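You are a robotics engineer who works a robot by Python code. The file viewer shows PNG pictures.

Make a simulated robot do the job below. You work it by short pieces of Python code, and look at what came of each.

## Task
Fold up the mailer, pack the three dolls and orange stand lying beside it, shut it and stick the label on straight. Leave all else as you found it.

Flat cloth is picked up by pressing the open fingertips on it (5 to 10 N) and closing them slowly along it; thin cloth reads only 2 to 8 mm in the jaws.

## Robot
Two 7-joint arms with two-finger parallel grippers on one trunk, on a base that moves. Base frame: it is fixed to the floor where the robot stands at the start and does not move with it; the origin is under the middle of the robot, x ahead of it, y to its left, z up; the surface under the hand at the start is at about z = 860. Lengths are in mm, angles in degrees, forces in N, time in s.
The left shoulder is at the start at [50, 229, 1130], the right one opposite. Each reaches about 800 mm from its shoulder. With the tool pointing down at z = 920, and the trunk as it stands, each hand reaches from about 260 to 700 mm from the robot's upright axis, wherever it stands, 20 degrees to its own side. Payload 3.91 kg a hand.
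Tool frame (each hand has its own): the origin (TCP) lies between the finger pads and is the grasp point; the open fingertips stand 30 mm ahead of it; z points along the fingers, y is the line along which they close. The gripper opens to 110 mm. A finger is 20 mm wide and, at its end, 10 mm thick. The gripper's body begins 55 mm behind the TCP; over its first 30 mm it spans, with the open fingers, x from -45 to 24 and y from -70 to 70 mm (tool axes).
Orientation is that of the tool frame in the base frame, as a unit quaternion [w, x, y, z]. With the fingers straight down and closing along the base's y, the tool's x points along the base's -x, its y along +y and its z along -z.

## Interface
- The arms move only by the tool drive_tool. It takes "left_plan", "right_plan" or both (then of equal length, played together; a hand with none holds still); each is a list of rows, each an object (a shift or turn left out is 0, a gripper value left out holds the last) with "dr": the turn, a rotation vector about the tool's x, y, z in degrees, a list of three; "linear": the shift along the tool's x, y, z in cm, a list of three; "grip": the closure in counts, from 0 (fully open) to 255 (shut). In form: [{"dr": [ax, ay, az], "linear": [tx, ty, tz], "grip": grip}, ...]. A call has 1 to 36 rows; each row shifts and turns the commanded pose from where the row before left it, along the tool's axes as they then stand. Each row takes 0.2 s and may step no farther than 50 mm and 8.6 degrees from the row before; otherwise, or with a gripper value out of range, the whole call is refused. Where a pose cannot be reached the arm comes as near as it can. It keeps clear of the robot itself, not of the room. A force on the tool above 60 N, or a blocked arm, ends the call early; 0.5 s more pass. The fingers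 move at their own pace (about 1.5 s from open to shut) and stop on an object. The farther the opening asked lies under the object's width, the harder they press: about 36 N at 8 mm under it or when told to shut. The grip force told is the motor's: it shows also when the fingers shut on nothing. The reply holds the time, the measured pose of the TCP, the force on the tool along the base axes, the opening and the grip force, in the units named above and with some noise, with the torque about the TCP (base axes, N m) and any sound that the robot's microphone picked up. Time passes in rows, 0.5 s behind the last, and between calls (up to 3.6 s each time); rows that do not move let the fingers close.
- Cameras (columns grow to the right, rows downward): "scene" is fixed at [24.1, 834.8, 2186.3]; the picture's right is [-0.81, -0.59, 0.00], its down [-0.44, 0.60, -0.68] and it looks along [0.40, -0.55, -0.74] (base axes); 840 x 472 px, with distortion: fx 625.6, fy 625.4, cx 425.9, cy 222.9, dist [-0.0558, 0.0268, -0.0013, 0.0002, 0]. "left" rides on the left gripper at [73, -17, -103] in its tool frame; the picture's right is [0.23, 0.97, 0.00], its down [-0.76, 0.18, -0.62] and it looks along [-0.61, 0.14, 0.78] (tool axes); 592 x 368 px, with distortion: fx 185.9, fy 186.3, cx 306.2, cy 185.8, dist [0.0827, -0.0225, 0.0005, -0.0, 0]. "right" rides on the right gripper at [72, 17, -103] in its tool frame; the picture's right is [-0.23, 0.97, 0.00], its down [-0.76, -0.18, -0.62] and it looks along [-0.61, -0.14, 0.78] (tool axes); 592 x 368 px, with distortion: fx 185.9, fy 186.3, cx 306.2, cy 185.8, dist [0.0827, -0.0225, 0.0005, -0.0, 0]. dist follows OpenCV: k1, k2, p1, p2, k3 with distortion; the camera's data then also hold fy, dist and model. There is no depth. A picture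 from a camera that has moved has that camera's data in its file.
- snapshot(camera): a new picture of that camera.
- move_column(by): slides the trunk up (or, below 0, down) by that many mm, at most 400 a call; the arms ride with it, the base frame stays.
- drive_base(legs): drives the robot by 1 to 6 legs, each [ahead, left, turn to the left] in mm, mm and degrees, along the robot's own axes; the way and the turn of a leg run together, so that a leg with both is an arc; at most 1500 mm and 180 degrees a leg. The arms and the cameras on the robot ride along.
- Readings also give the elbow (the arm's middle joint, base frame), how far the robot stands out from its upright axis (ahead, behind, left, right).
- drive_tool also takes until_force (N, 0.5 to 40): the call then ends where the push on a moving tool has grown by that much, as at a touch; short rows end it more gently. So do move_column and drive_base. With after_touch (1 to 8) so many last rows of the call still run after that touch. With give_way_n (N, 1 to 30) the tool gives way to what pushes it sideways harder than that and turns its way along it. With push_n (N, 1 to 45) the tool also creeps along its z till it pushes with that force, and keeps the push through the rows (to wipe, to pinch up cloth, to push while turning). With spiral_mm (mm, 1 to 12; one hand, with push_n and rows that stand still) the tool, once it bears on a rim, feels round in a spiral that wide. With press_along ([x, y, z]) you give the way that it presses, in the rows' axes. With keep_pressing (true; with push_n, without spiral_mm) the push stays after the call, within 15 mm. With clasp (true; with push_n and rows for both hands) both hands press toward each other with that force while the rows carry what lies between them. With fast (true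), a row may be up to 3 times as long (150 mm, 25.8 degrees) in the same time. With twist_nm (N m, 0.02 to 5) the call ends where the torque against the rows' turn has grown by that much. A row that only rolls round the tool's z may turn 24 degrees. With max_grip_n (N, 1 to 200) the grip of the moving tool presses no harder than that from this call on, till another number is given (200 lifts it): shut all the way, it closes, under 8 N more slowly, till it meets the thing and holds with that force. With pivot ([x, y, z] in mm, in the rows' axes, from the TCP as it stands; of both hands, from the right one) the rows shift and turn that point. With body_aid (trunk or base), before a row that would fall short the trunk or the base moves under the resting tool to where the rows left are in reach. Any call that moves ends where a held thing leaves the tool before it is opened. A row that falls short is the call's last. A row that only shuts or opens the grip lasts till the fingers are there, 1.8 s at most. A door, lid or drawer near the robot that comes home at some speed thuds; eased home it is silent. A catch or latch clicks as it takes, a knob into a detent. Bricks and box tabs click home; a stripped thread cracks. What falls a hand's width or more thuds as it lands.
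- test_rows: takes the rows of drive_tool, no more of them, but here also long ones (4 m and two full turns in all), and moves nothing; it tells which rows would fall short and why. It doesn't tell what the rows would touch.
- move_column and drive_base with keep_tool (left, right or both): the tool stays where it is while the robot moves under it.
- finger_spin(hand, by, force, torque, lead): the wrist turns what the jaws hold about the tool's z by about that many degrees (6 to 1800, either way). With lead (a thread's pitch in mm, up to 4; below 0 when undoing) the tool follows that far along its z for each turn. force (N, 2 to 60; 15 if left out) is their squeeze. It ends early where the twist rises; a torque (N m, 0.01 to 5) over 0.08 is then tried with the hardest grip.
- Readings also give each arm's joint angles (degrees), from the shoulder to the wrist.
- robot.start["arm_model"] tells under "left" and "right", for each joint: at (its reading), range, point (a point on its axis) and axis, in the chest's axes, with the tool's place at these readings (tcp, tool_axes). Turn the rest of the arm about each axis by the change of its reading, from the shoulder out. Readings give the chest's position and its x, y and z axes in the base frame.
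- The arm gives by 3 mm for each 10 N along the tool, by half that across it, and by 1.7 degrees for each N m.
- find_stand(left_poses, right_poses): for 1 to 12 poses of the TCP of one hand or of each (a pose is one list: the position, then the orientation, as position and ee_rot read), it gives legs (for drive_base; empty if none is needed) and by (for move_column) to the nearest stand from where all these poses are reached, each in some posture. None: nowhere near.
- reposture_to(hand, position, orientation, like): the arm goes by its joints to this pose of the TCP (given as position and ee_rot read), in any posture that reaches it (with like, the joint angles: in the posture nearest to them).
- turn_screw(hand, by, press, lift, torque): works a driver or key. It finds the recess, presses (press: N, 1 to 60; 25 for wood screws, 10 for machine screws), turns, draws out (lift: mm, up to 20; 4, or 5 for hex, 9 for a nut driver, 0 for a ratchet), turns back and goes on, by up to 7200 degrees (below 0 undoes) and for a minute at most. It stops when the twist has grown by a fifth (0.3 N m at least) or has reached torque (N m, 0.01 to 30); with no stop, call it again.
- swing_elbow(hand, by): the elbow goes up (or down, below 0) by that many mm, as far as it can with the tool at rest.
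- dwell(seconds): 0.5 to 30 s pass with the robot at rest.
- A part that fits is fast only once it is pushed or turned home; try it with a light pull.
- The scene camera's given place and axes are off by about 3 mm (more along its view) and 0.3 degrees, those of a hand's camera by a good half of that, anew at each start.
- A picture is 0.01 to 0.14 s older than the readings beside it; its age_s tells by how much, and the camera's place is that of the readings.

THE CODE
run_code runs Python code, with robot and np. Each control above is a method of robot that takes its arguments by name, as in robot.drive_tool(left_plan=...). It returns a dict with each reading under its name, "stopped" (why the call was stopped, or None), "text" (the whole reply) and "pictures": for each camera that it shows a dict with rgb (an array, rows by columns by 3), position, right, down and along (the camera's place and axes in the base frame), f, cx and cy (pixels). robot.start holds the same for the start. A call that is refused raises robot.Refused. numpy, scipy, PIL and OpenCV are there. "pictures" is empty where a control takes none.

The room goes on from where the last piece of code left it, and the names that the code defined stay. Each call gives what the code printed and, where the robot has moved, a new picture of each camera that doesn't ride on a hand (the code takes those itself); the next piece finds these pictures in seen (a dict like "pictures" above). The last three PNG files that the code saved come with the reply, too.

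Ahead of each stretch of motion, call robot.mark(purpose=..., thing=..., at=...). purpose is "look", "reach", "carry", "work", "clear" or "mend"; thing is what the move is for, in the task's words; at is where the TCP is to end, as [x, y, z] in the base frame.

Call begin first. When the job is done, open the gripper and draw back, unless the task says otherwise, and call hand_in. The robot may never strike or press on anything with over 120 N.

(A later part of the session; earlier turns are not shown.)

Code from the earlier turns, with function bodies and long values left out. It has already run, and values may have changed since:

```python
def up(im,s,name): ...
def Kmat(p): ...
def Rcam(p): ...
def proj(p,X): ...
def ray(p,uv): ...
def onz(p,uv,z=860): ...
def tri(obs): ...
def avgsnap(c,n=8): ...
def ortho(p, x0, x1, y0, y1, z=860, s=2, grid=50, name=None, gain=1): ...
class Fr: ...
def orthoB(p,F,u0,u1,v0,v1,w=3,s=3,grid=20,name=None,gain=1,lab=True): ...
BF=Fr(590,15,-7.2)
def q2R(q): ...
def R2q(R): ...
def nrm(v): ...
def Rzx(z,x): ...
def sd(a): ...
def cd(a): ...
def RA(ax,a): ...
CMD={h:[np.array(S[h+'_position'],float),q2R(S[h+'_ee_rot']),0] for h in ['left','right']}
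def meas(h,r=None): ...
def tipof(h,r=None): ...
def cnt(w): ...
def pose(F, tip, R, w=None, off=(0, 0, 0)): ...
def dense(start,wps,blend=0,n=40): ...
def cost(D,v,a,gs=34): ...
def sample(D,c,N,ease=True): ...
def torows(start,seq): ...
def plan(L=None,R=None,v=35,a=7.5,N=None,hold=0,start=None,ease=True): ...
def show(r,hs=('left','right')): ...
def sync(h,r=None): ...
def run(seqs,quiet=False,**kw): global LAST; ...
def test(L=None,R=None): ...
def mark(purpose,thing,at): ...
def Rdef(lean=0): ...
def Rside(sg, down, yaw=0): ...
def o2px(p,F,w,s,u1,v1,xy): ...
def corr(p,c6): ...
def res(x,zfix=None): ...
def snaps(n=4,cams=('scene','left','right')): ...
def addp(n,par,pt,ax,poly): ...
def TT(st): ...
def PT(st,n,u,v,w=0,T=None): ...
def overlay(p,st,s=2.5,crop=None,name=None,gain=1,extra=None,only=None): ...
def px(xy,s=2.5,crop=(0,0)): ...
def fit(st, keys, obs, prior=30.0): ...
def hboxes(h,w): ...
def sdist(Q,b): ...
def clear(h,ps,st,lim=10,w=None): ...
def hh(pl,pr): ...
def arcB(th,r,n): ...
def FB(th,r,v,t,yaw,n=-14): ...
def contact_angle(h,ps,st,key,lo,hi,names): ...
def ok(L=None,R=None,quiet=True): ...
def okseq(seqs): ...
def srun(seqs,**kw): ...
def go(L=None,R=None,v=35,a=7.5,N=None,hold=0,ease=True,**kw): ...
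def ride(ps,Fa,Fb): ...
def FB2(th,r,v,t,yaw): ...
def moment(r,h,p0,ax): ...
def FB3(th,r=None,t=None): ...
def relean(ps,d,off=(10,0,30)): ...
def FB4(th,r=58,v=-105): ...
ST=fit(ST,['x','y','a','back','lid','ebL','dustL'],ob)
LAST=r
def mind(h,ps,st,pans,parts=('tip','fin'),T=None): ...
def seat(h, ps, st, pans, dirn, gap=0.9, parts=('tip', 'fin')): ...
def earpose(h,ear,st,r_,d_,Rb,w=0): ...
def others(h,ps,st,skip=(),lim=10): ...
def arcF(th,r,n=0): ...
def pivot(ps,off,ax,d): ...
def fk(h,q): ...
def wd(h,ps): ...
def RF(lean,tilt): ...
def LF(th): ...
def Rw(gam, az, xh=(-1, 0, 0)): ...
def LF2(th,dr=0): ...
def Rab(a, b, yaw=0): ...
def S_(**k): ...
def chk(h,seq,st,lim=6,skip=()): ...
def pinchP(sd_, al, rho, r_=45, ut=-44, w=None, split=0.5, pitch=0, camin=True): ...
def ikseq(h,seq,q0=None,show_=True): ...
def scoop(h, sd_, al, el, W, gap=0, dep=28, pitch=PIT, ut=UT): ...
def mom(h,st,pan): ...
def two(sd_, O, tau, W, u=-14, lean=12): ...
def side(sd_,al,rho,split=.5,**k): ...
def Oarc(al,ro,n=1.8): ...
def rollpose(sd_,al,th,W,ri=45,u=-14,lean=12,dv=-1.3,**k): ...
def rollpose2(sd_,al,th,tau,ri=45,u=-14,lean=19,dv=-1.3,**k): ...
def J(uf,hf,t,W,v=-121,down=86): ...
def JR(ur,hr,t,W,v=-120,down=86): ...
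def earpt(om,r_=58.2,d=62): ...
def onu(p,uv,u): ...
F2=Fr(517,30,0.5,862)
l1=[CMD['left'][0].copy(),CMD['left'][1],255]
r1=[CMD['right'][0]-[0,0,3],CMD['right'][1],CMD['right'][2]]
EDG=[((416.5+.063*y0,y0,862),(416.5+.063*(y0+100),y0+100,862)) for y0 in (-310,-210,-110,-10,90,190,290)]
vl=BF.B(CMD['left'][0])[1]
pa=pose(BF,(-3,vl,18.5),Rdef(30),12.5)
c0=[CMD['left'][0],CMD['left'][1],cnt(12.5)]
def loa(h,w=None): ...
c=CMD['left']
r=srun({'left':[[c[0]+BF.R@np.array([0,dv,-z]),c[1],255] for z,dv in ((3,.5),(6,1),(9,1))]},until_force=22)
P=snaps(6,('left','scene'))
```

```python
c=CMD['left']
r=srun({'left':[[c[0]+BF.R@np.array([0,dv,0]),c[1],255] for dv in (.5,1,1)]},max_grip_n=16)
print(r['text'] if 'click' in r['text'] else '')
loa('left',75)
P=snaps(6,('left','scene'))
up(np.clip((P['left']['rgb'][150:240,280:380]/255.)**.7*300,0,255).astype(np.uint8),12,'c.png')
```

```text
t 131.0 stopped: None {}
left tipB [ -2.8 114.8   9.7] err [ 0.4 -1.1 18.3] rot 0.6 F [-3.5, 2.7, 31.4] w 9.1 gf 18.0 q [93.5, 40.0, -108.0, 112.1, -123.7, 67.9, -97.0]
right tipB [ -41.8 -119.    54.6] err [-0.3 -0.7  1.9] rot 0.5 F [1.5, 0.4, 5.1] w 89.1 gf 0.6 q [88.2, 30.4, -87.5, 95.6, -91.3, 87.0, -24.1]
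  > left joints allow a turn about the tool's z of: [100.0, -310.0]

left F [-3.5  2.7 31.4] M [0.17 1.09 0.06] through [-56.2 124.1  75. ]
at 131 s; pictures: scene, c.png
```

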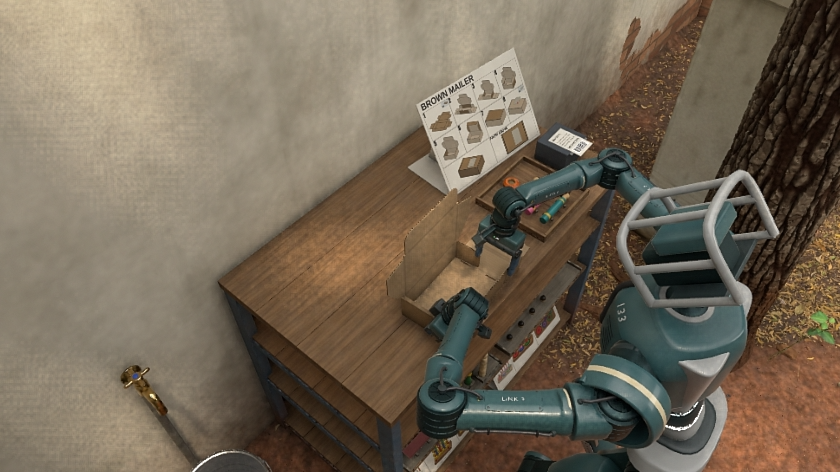

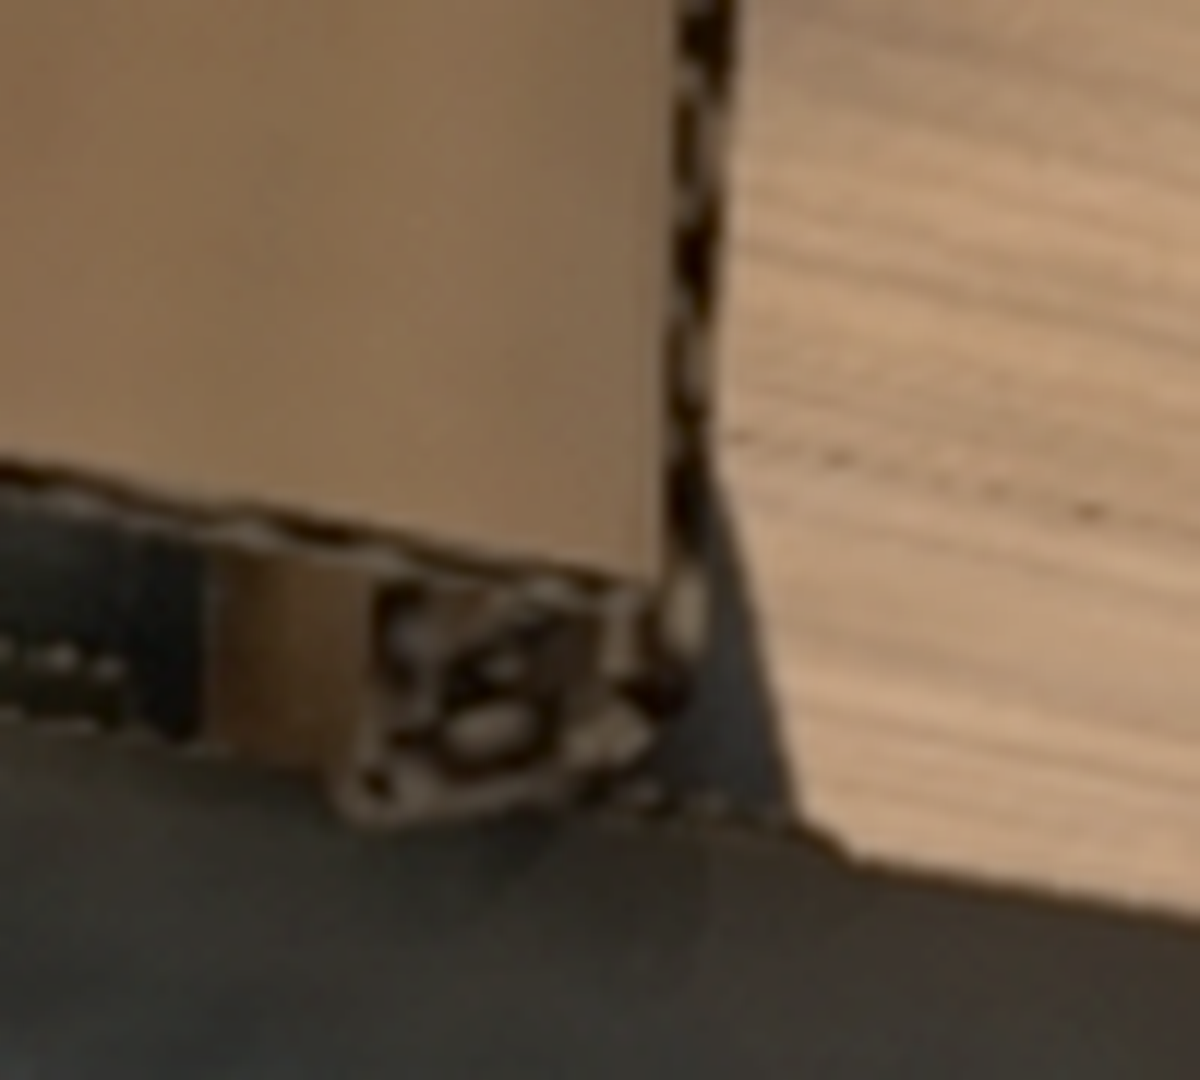

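```python
c=CMD['left']
r=srun({'left':[[c[0]+BF.R@np.array([0,dv,-z]),c[1],255] for dv,z in ((1,0),(2,1),(3,3),(3.5,5),(3.5,7))]},max_grip_n=8)
print(r['text'] if 'click' in r['text'] else '')
loa('left',75)
P=snaps(6,('left','scene'))
up(np.clip((P['left']['rgb'][150:240,280:380]/255.)**.7*300,0,255).astype(np.uint8),12,'c.png')
```

```text
t 132.2 stopped: None {}
left tipB [ -2.7 114.9   9.5] err [ 0.5 -4.5 25.1] rot 0.5 F [-2.0, -1.1, 46.9] w 9.1 gf 18.9 q [93.4, 40.2, -107.9, 112.0, -123.8, 67.6, -97.3]
right tipB [ -41.2 -118.9   54.4] err [ 0.3 -0.6  1.7] rot 0.5 F [1.0, 1.0, 4.2] w 89.1 gf 1.1 q [88.1, 30.3, -87.5, 95.5, -91.2, 87.1, -24.2]
  > left joints allow a turn about the tool's z of: [100.0, -310.0]

left F [-2.  -1.1 46.9] M [0.33 1.53 0.13] through [-51.8 121.2  75. ]
at 132 s; pictures: scene, c.png
```

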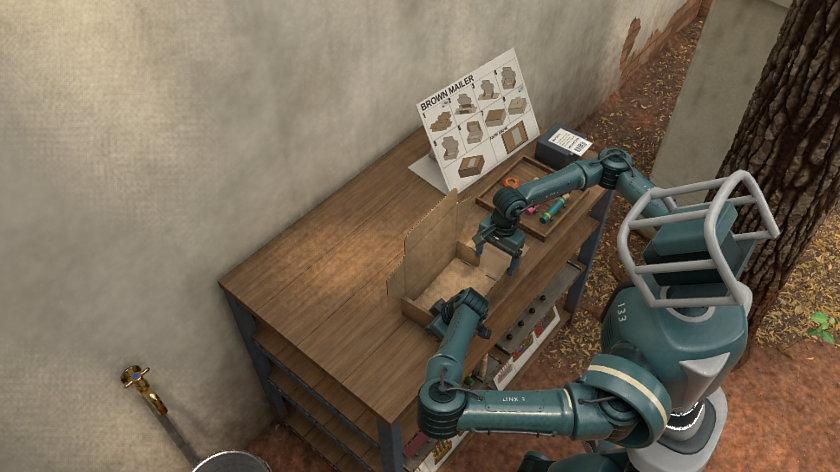

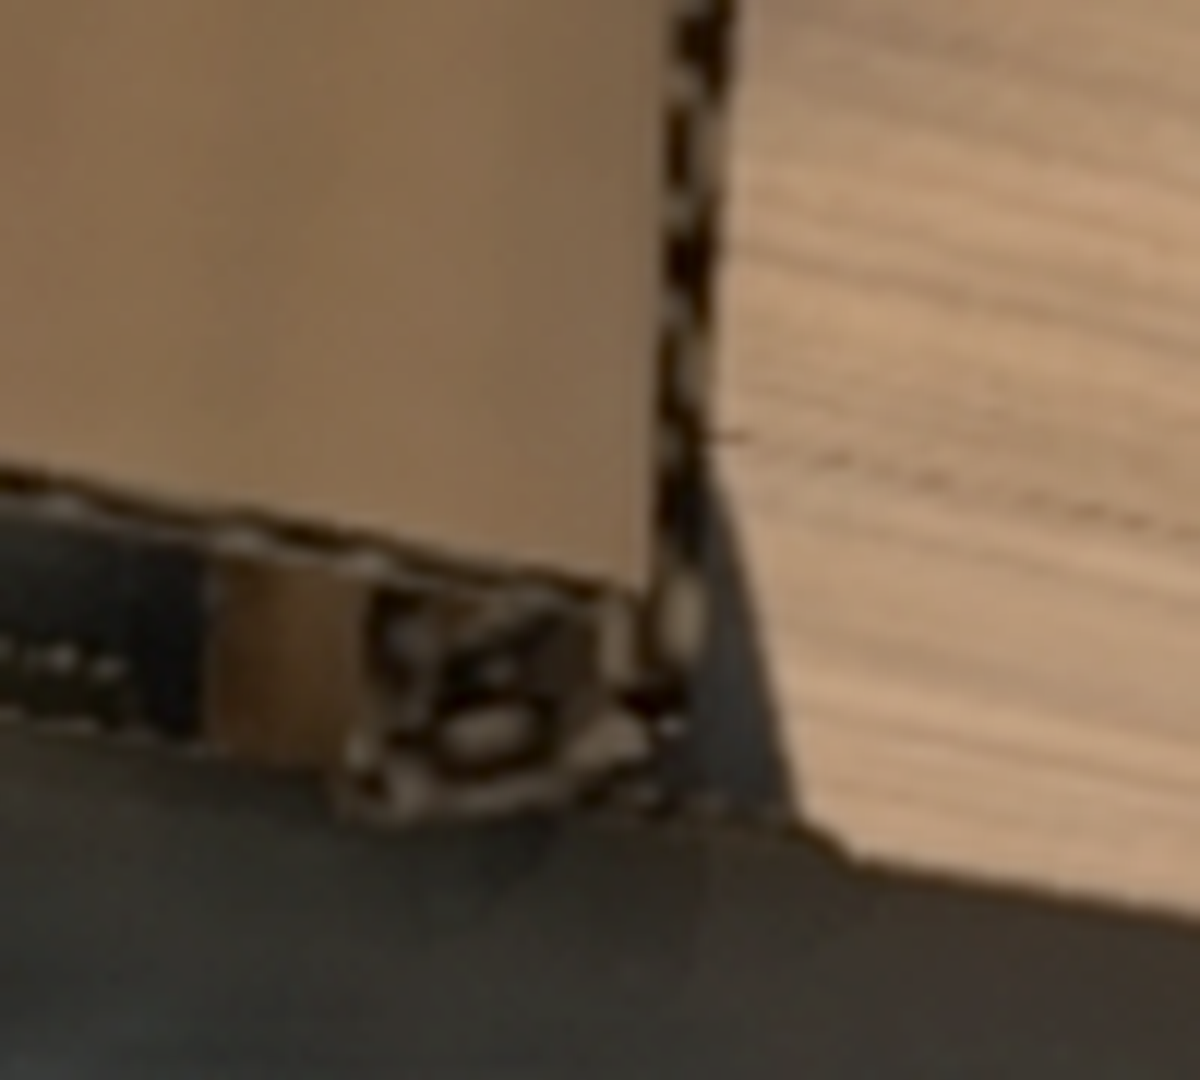

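```python
P=snaps(8)
overlay(P['right'],ST,s=4,crop=(220,40,590,280),name='a.png')
overlay(P['left'],ST,s=5,crop=(200,0,480,240),name='b.png',gain=1.5,only=('front','outL','rimL'))
overlay(P['scene'],ST,s=8,crop=(370,220,530,360),name='c.png')
p,R=meas('left'); print(R.T@(np.array(P['left']['position'])-p))
```

```text
[  69.11  -14.28 -105.23]
at 132 s; pictures: a.png, b.png, c.png
```

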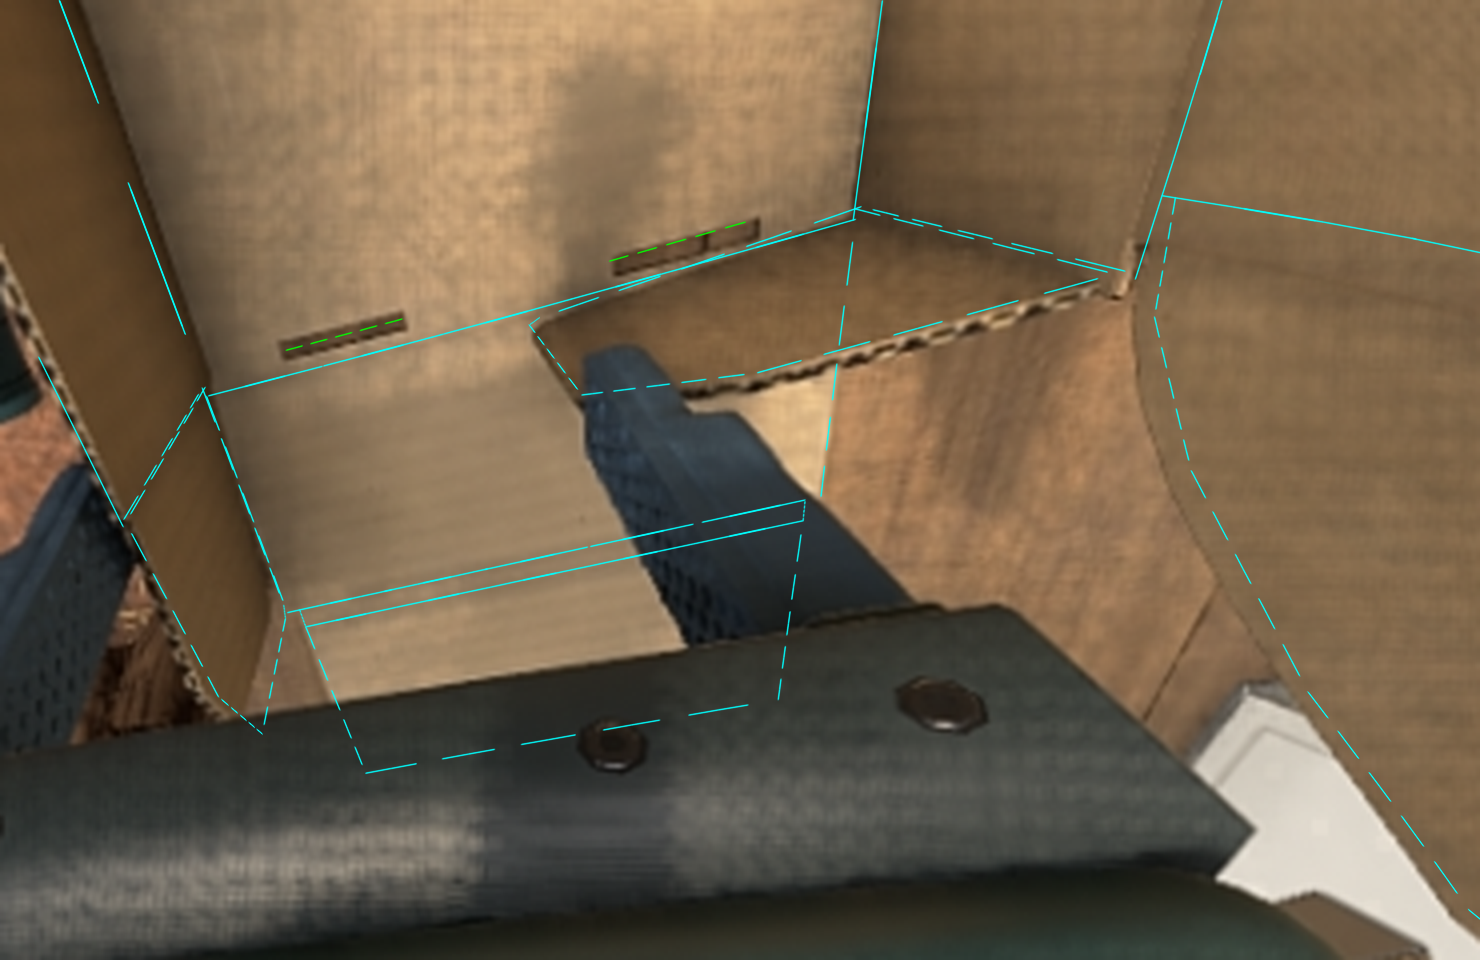

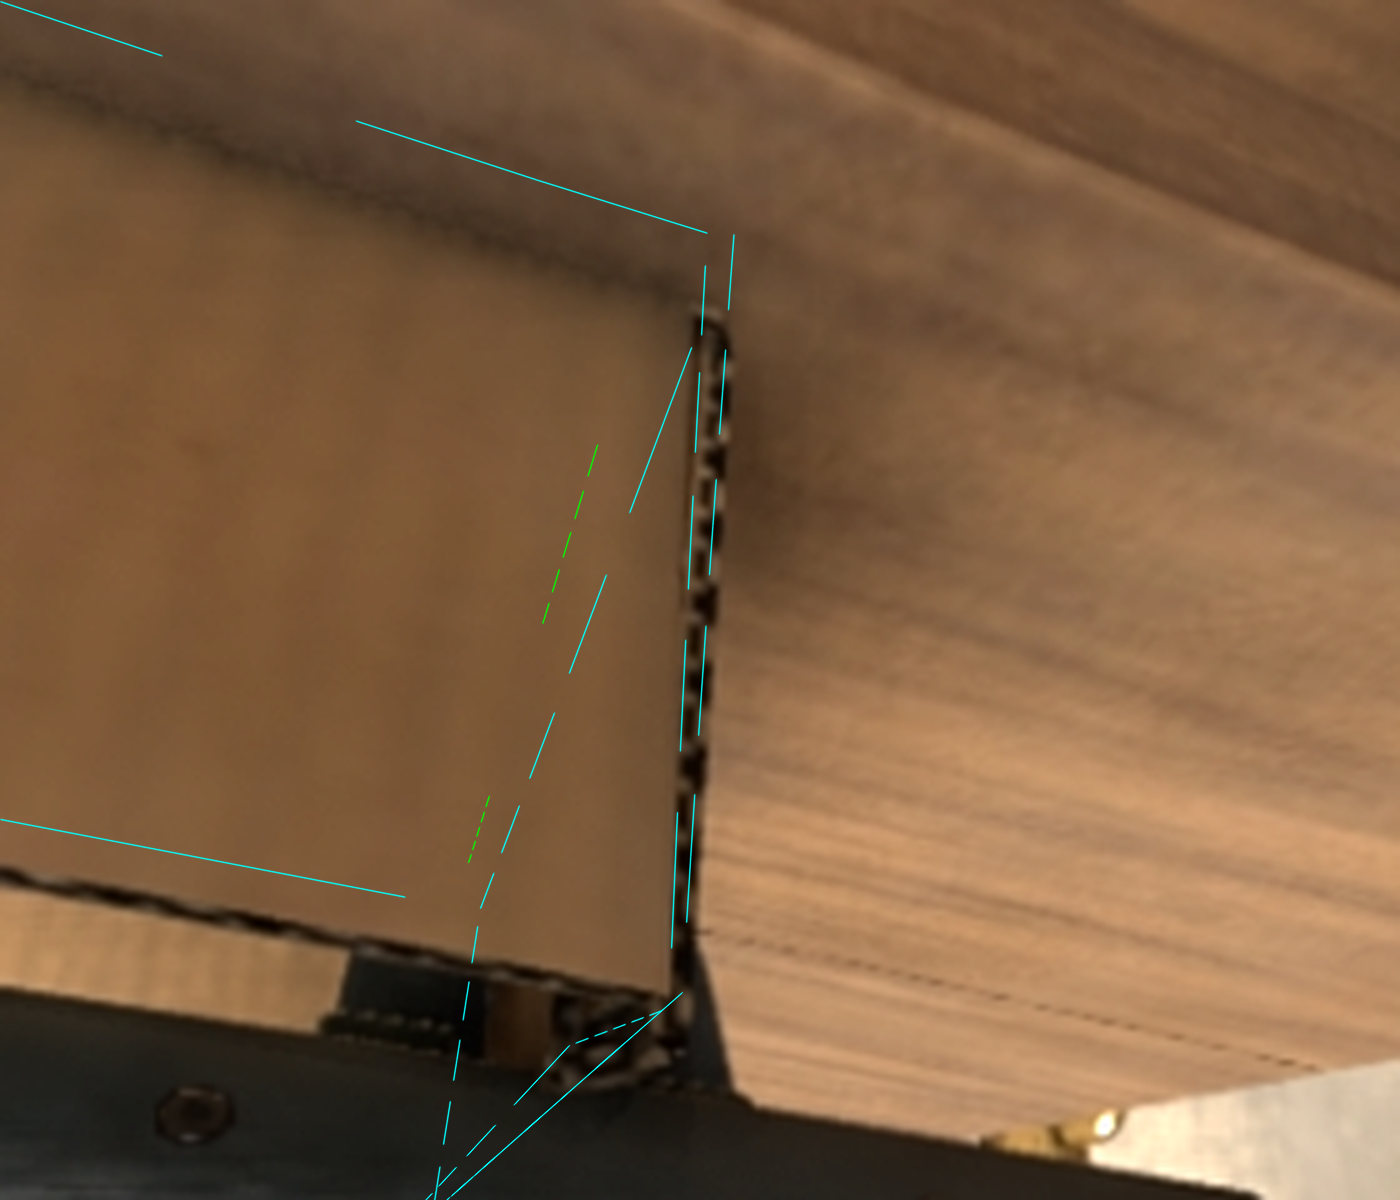

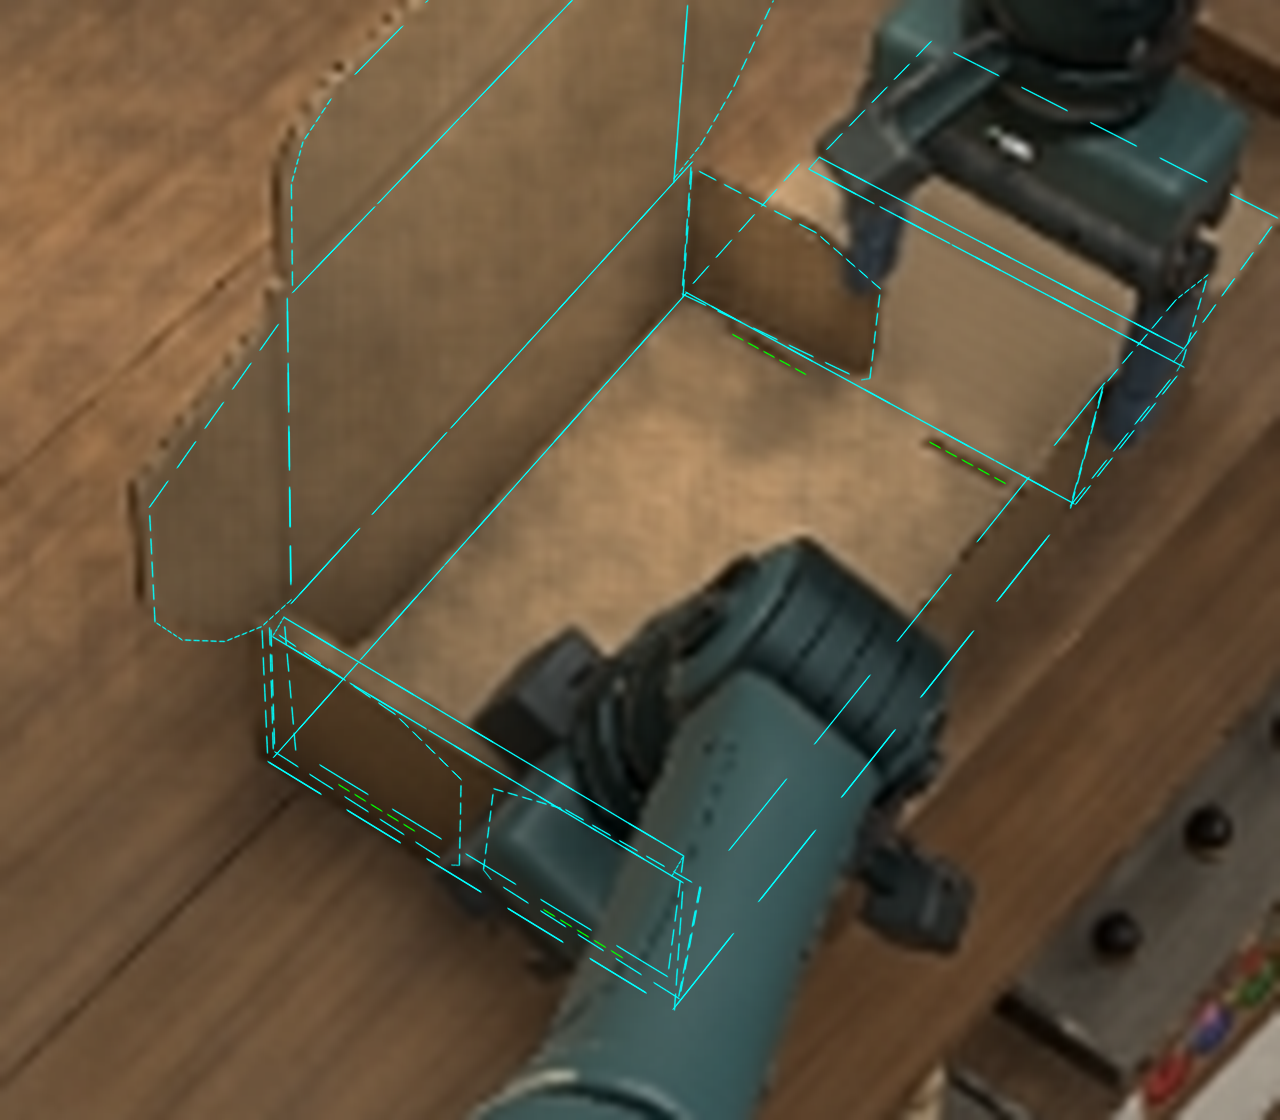

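```python
ST.update(x=522.3,y=29.5,a=-1.8); F3=Fr(522.3,29.5,-1.8,862)
t0=F3.B(tipof('left')); print(t0, F3.B(tipof('right')))
BF.set(522.3,29.5,-1.8,862)
c=CMD['left']; pm,Rm=meas('left')
un=[pm+[0,0,2.0],Rm,255]
s1=plan(L=[un],N=3,ease=False)['left']
vo=t0[1]+4.55
o1=two('L',(vo,t0[2]+2),1,16,u=t0[0],lean=30)
o2=two('L',(vo,t0[2]+2),2,16,u=t0[0],lean=27)
o3=two('L',(vo,t0[2]+2),2,16,u=t0[0],lean=24.5)
sl=s1+[o1,o2,o3]
cr=CMD['right']; r2=[cr[0]+BF.R@np.array([1.8,0,-1.5]),cr[1],cnt(85.5)]
sr=[cr]*4+[r2,r2]
mark('mend','left side wall of the mailer',o3[0])
r=srun({'left':sl,'right':sr})
P=snaps(6)
overlay(P['right'],ST,s=4,crop=(220,40,590,280),name='a.png')
overlay(P['left'],ST,s=5,crop=(200,0,480,240),name='b.png',gain=1.5,only=('front','outL','rimL'))
up(np.clip((P['left']['rgb'][130:240,270:380]/255.)**.7*300,0,255).astype(np.uint8),11,'c.png')
```

```text
[-12.57 115.     9.53] [ -41.72 -120.09   54.4 ]
t 133.9 stopped: None {}
left tipB [-12.  112.2  13.1] err [0.5 0.7 1.2] rot 0.4 F [-0.5, 2.5, -0.5] w 13.7 gf 1.9 q [95.4, 40.2, -107.5, 109.4, -114.7, 65.4, -104.7]
right tipB [ -41.4 -118.1   52.1] err [-1.1  1.6  0.9] rot 0.5 F [-1.6, -0.2, 6.6] w 84.8 gf 0.1 q [88.3, 30.2, -87.6, 95.3, -91.3, 87.2, -24.1]
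  > left joints allow a turn about the tool's z of: [70.0, -320.0]
  > right joints allow a turn about the tool's z of: [190.0, -140.0]
at 134 s; pictures: scene, a.png, b.png, c.png
```

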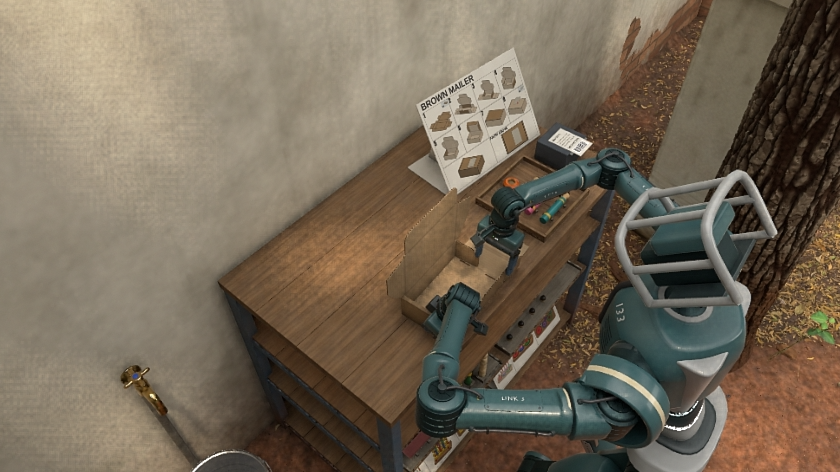

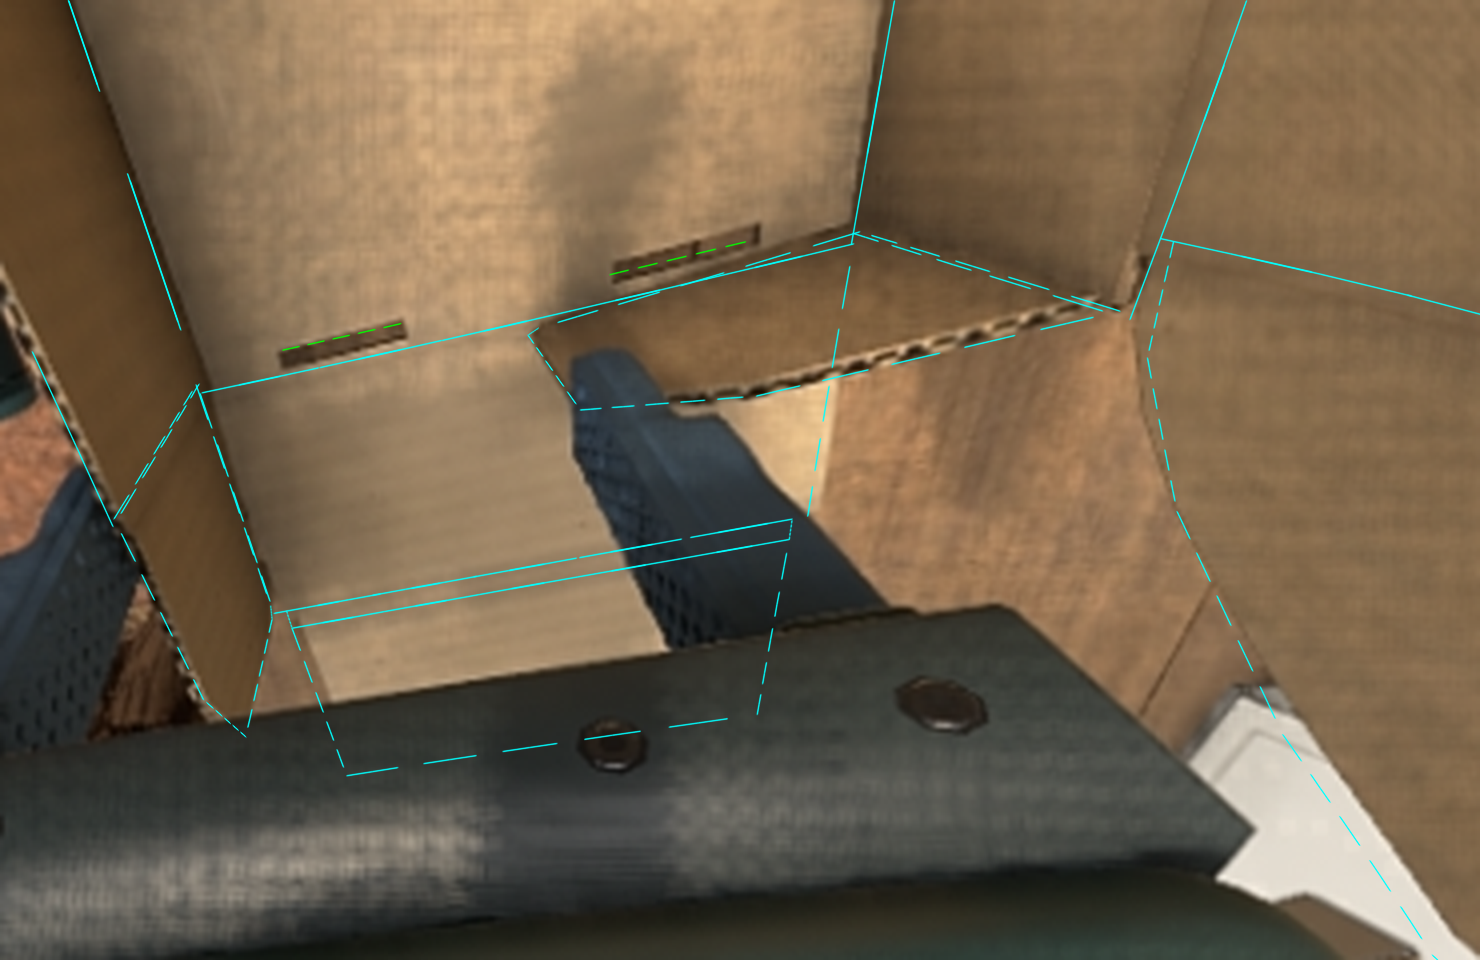

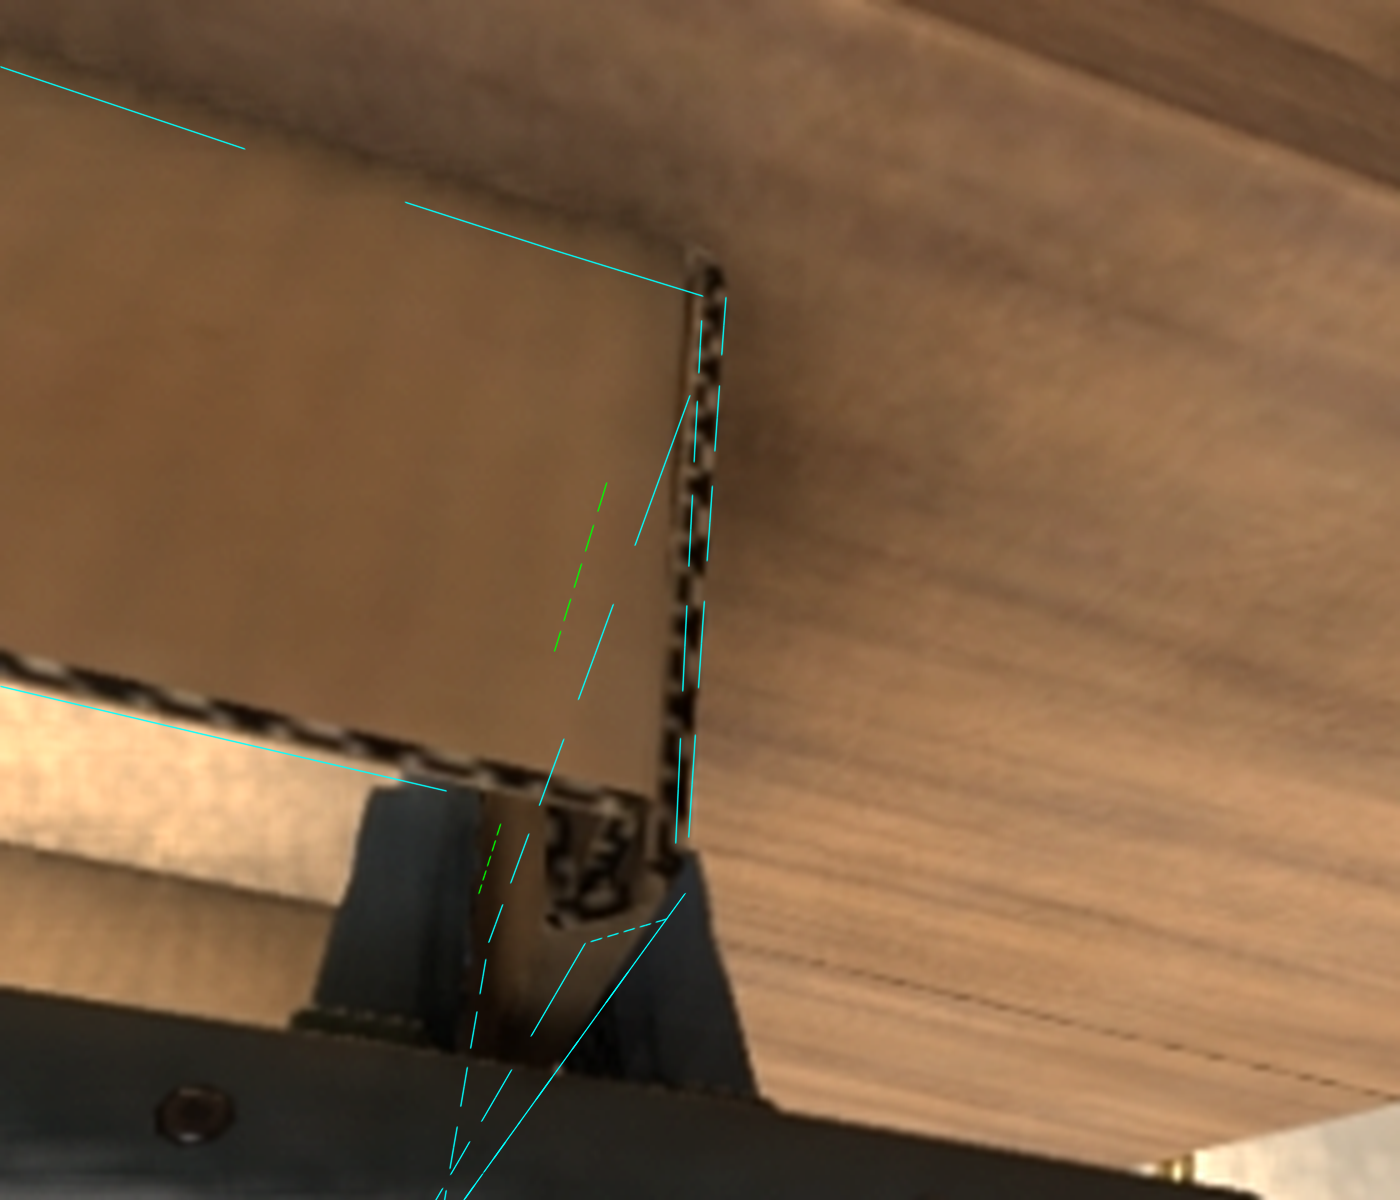

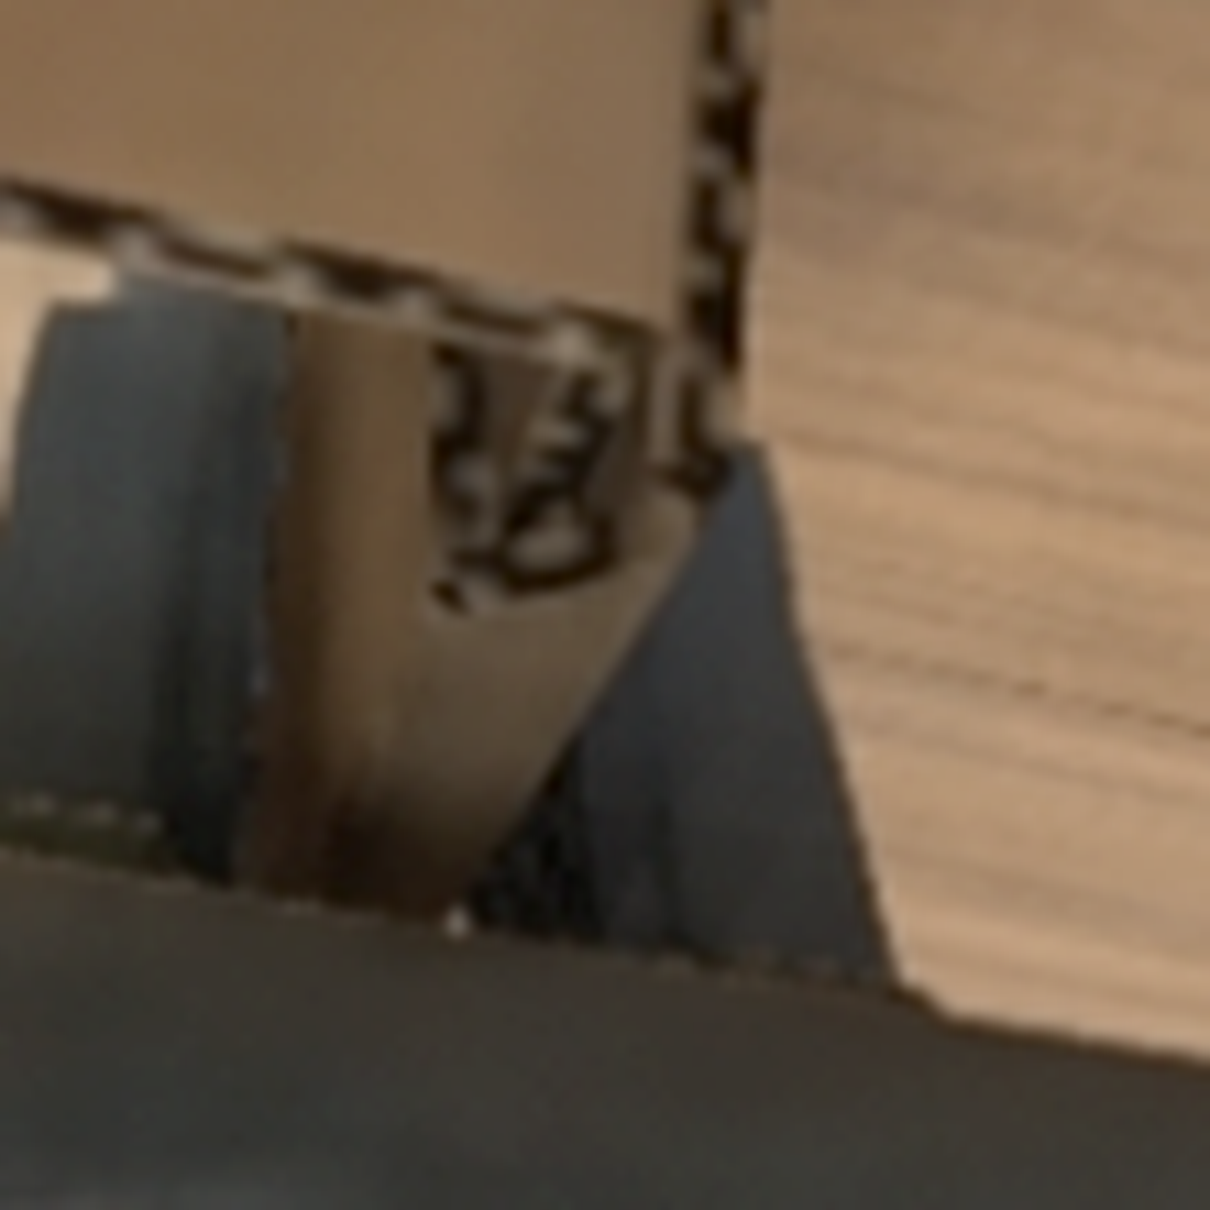

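```python
t1=BF.B(tipof('left')); vo=119.3
sq=[two('L',(vo,9),1,16,u=t1[0],lean=26.5),two('L',(vo,5),0,16,u=t1[0],lean=26.5),two('L',(vo,4),0,12,u=t1[0],lean=26.5)]
for z in (3,2,-1,-4,-7,-10):
    ps=two('L',(vo+.7,z),-.5,9.5,u=t1[0],lean=26.5); ps[2]=255; sq.append(ps)
mark('work','left side wall of the mailer',sq[2][0])
r=srun({'left':sq},max_grip_n=10)
print(r['text'] if 'click' in r['text'] else '')
loa('left',75)
P=snaps(6,('left',))
up(np.clip((P['left']['rgb'][130:240,270:380]/255.)**.7*300,0,255).astype(np.uint8),11,'c.png')
```

```text
t 136.0 stopped: None {}
left tipB [-11.  113.6   6. ] err [ 0.9 -1.8 16. ] rot 0.4 F [-4.1, 3.7, 29.2] w 9.6 gf 12.5 q [94.7, 39.1, -108.5, 109.8, -119.0, 66.7, -102.0]
right tipB [ -41.7 -118.4   52.1] err [-1.6  1.4  0.9] rot 0.8 F [1.1, 0.2, 5.6] w 85.1 gf 1.1 q [88.2, 30.2, -87.7, 95.2, -91.6, 87.0, -24.3]
  > left joints allow a turn about the tool's z of: [80.0, -320.0]

left F [-4.2  3.6 29.2] M [0.2  0.56 0.27] through [-48.4 126.9  75. ]
at 136 s; pictures: scene, c.png
```

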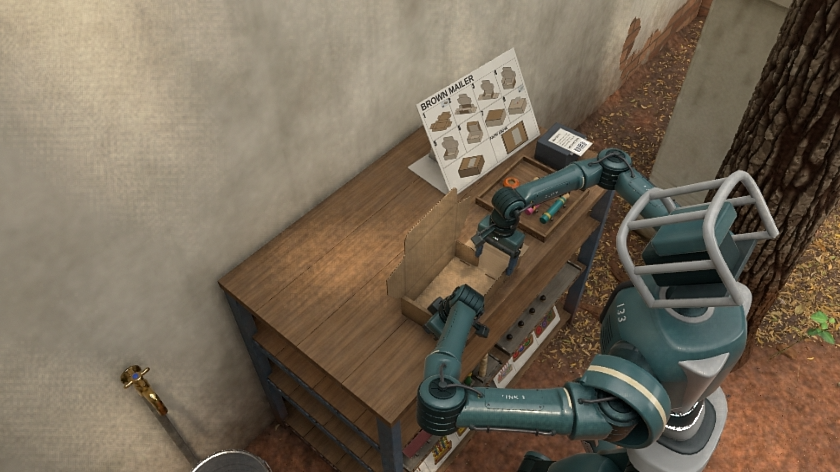

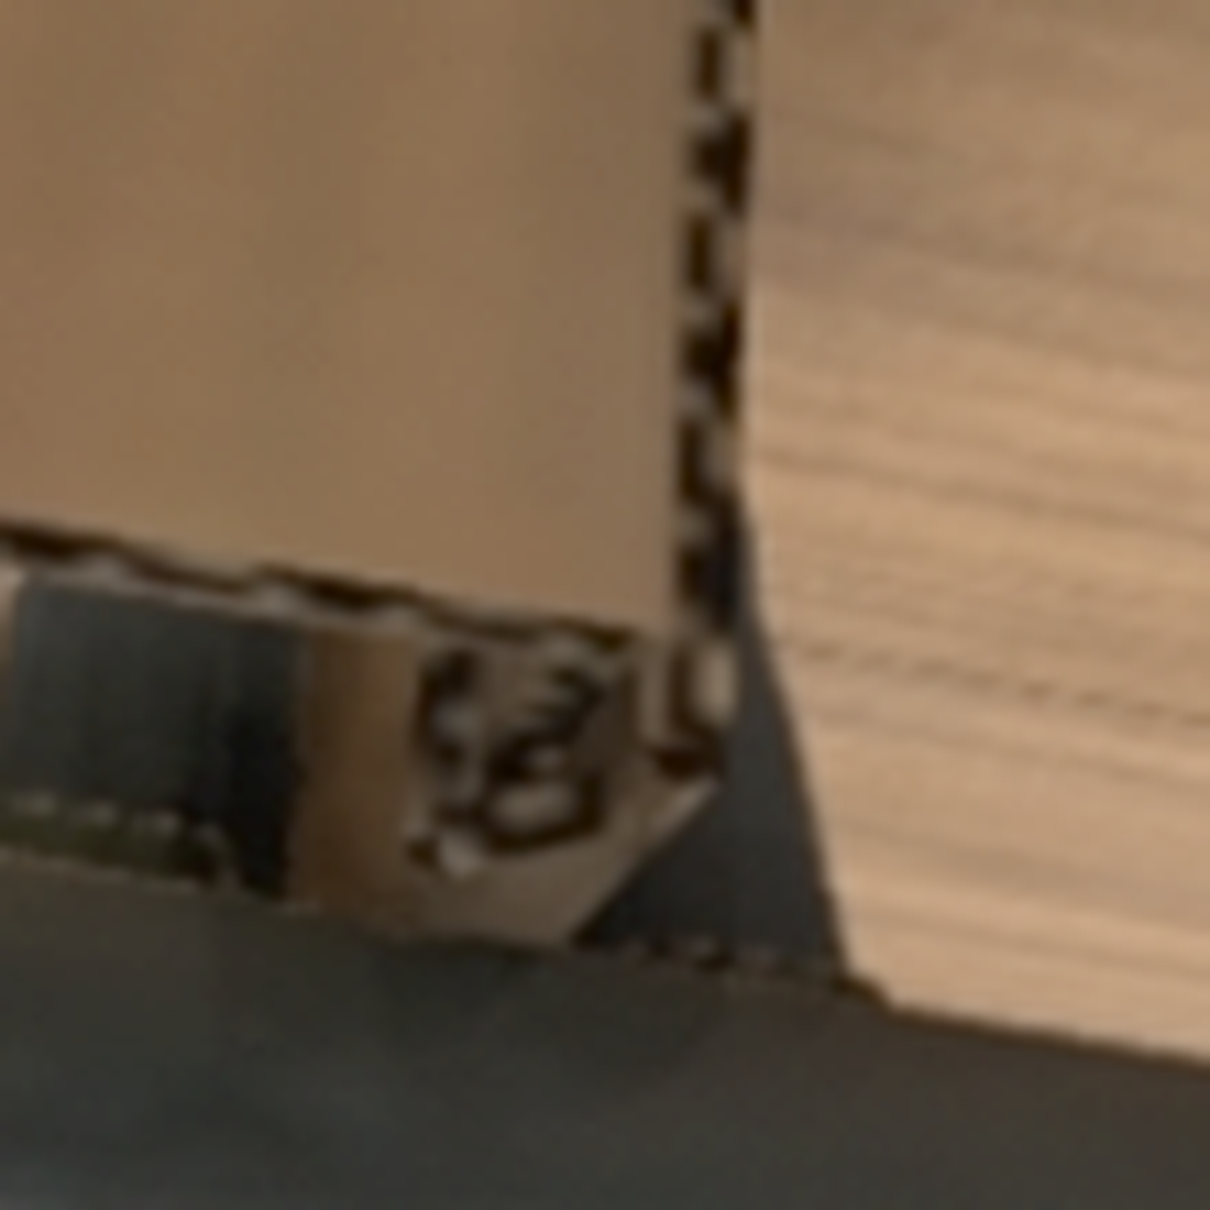

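```python
ST.update(x=520.5,y=29.3,a=-1.0,front=87,back=90.5,efL=90,ebL=90); BF.set(520.5,29.3,-1.0,862)
LH=[*meas('left'),cnt(9.6)]
def RT(tilt,lean,yaw): return RA([0,0,1],yaw)@RA([1,0,0],tilt)@Rdef(lean)   # tilt>0: wrist to the right
for tilt in (30,40):
  for lean in (0,8):
    for yaw in (0,12):
      for u_ in (32,42):
        ps=pose(BF,(u_,111,77),RT(tilt,lean,yaw),0)
        print(tilt,lean,yaw,u_,hh(LH,ps)[0],others('right',ps,ST,('inL','rimL','outL','ebL'),20)[:1],wd('right',ps))
```

```text
30 0 0 32 (-2.7, 'wrist', 'cam') [(-2.0, 'motor', 'lid', (280, 67))] 568
30 0 0 42 (7.3, 'wrist', 'cam') [(-11.7, 'motor', 'lid', (264, 59))] 577
30 0 12 32 (9.7, 'wrist', 'cam') [(-27.1, 'wrist', 'tuck', (350, -14))] 589
30 0 12 42 (17.4, 'wrist', 'cam') [(-34.5, 'wrist', 'tuck', (350, -2))] 598
30 8 0 32 (-8.7, 'wrist', 'cam') [(11.0, 'motor', 'lid', (244, 87))] 542
30 8 0 42 (-8.7, 'wrist', 'cam') [(1.0, 'motor', 'lid', (244, 87))] 550
30 8 12 32 (7.0, 'wrist', 'cam') [(-2.1, 'motor', 'lid', (228, 43))] 560
30 8 12 42 (6.7, 'wrist', 'cam') [(-10.5, 'motor', 'lid', (236, 47))] 569
40 0 0 32 (13.3, 'wrist', 'cam') [(-1.9, 'motor', 'lid', (272, 47))] 554
40 0 0 42 (14.4, 'wrist', 'cam') [(-11.6, 'motor', 'lid', (256, 43))] 563
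40 0 12 32 (28.9, 'motor', 'fin+') [(-31.8, 'wrist', 'tuck', (326, -38))] 582
40 0 12 42 (32.0, 'wrist', 'cam') [(-39.9, 'wrist', 'tuck', (322, -30))] 591
40 8 0 32 (4.0, 'wrist', 'cam') [(11.1, 'motor', 'lid', (240, 75))] 528
40 8 0 42 (2.7, 'wrist', 'cam') [(1.3, 'motor', 'lid', (240, 71))] 537
40 8 12 32 (20.7, 'wrist', 'cam') [(-4.3, 'wrist', 'tuck', (326, -78))] 553
40 8 12 42 (21.8, 'wrist', 'cam') [(-13.0, 'wrist', 'tuck', (322, -66))] 562
at 136 s; pictures: none, as the robot has not moved
```

```python
res_=[]
for tilt in (42,50,58):
  for lean in (6,10,14,18):
    for yaw in (0,6,12):
      for u_ in (26,34):
        ps=pose(BF,(u_,111,77),RT(tilt,lean,yaw),0)
        a=hh(LH,ps)[0]; b=others('right',ps,ST,('inL','rimL','outL','ebL','efL'),40)[:1]
        res_.append((min(a[0],b[0][0]),tilt,lean,yaw,u_,a,b,wd('right',ps)))
for x in sorted(res_,reverse=True)[:10]: print(x)
```

```text
(16.6, 58, 18, 6, 34, (17.1, 'body', 'cam'), [(16.6, 'motor', 'lid', (176, 15))], 500)
(15.8, 58, 14, 0, 34, (15.8, 'body', 'cam'), [(19.0, 'motor', 'lid', (228, 47))], 497)
(15.2, 58, 14, 6, 26, (15.2, 'motor', 'fin+'), [(18.1, 'motor', 'lid', (176, 19))], 506)
(15.2, 50, 18, 6, 34, (15.2, 'body', 'cam'), [(16.8, 'motor', 'lid', (192, 19))], 502)
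(15.1, 50, 18, 12, 26, (15.1, 'motor', 'fin+'), [(15.5, 'motor', 'lid', (192, 23))], 509)
(15.0, 50, 14, 6, 26, (15.0, 'motor', 'fin+'), [(18.3, 'motor', 'lid', (192, 23))], 508)
(14.8, 58, 18, 12, 26, (15.4, 'motor', 'fin+'), [(14.8, 'motor', 'lid', (176, 19))], 509)
(14.8, 58, 10, 0, 26, (14.8, 'motor', 'fin+'), [(20.6, 'motor', 'lid', (224, 47))], 502)
(14.7, 50, 10, 0, 26, (14.7, 'motor', 'fin+'), [(20.4, 'motor', 'lid', (236, 59))], 506)
(14.7, 42, 18, 12, 26, (14.7, 'motor', 'body'), [(16.5, 'motor', 'lid', (204, 31))], 512)
at 136 s; pictures: none, as the robot has not moved
```

```python
RP=RT(48,16,7)
cr=CMD['right']
w1=[cr[0]+[0,0,40],cr[1],cnt(92)]
hov=pose(BF,(30,104,98),RP,0)
mid=dense(w1,[hov],n=2); midp=[BF.W((-22,-45,140)),mid[1][1].as_matrix(),cnt(40)]
s1=plan(R=[w1,midp,hov],v=35,a=8)
print(len(s1['right']),chk('right',s1['right'][2:],ST,14),[hh(LH,p)[0][0] for p in s1['right']])
print(okseq(s1),ok(R=[w1,midp,hov,pose(BF,(30,119,60),RP,0)]))
cl=CMD['left']; l1=[cl[0]+[0,0,9],cl[1],255]
n=len(s1['right']); sl=plan(L=[l1],N=2,ease=False)['left']; sl+= [sl[-1]]*(n-2)
mark('reach','top of the left side wall of the mailer',hov[0])
r=srun({'left':sl,'right':s1['right']})
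P=snaps(10)
overlay(P['right'],ST,s=2.5,name='a.png',gain=1.3)
up(np.clip((P['right']['rgb']/255.)**.7*290,0,255).astype(np.uint8),2.5,'b.png')
overlay(P['scene'],ST,s=5,crop=(300,160,580,400),name='c.png')
```

```text
15 [] [95.9, 104.9, 96.0, 87.5, 78.7, 70.4, 65.4, 64.0, 49.8, 37.6, 26.0, 24.8, 19.1, 21.2, 22.3]
True True
t 140.1 stopped: None {}
left tipB [ -7.5 113.5   5.9] err [ 1.  -2.1  6.9] rot 0.3 F [-2.8, 1.3, 13.5] w 9.2 gf 11.5 q [94.8, 39.2, -108.5, 110.0, -118.9, 66.8, -102.0]
right tipB [ 30.7 104.7  94.7] err [ 0.8  0.7 -3.3] rot 0.1 F [-0.5, 0.7, 0.6] w 0.0 gf 28.0 q [76.8, 13.2, -76.4, 76.7, -90.7, 48.8, -122.4]
  > left joints allow a turn about the tool's z of: [80.0, -320.0]
  > right joints allow a turn about the tool's z of: [290.0, -50.0]
at 140 s; pictures: scene, a.png, b.png, c.png
```

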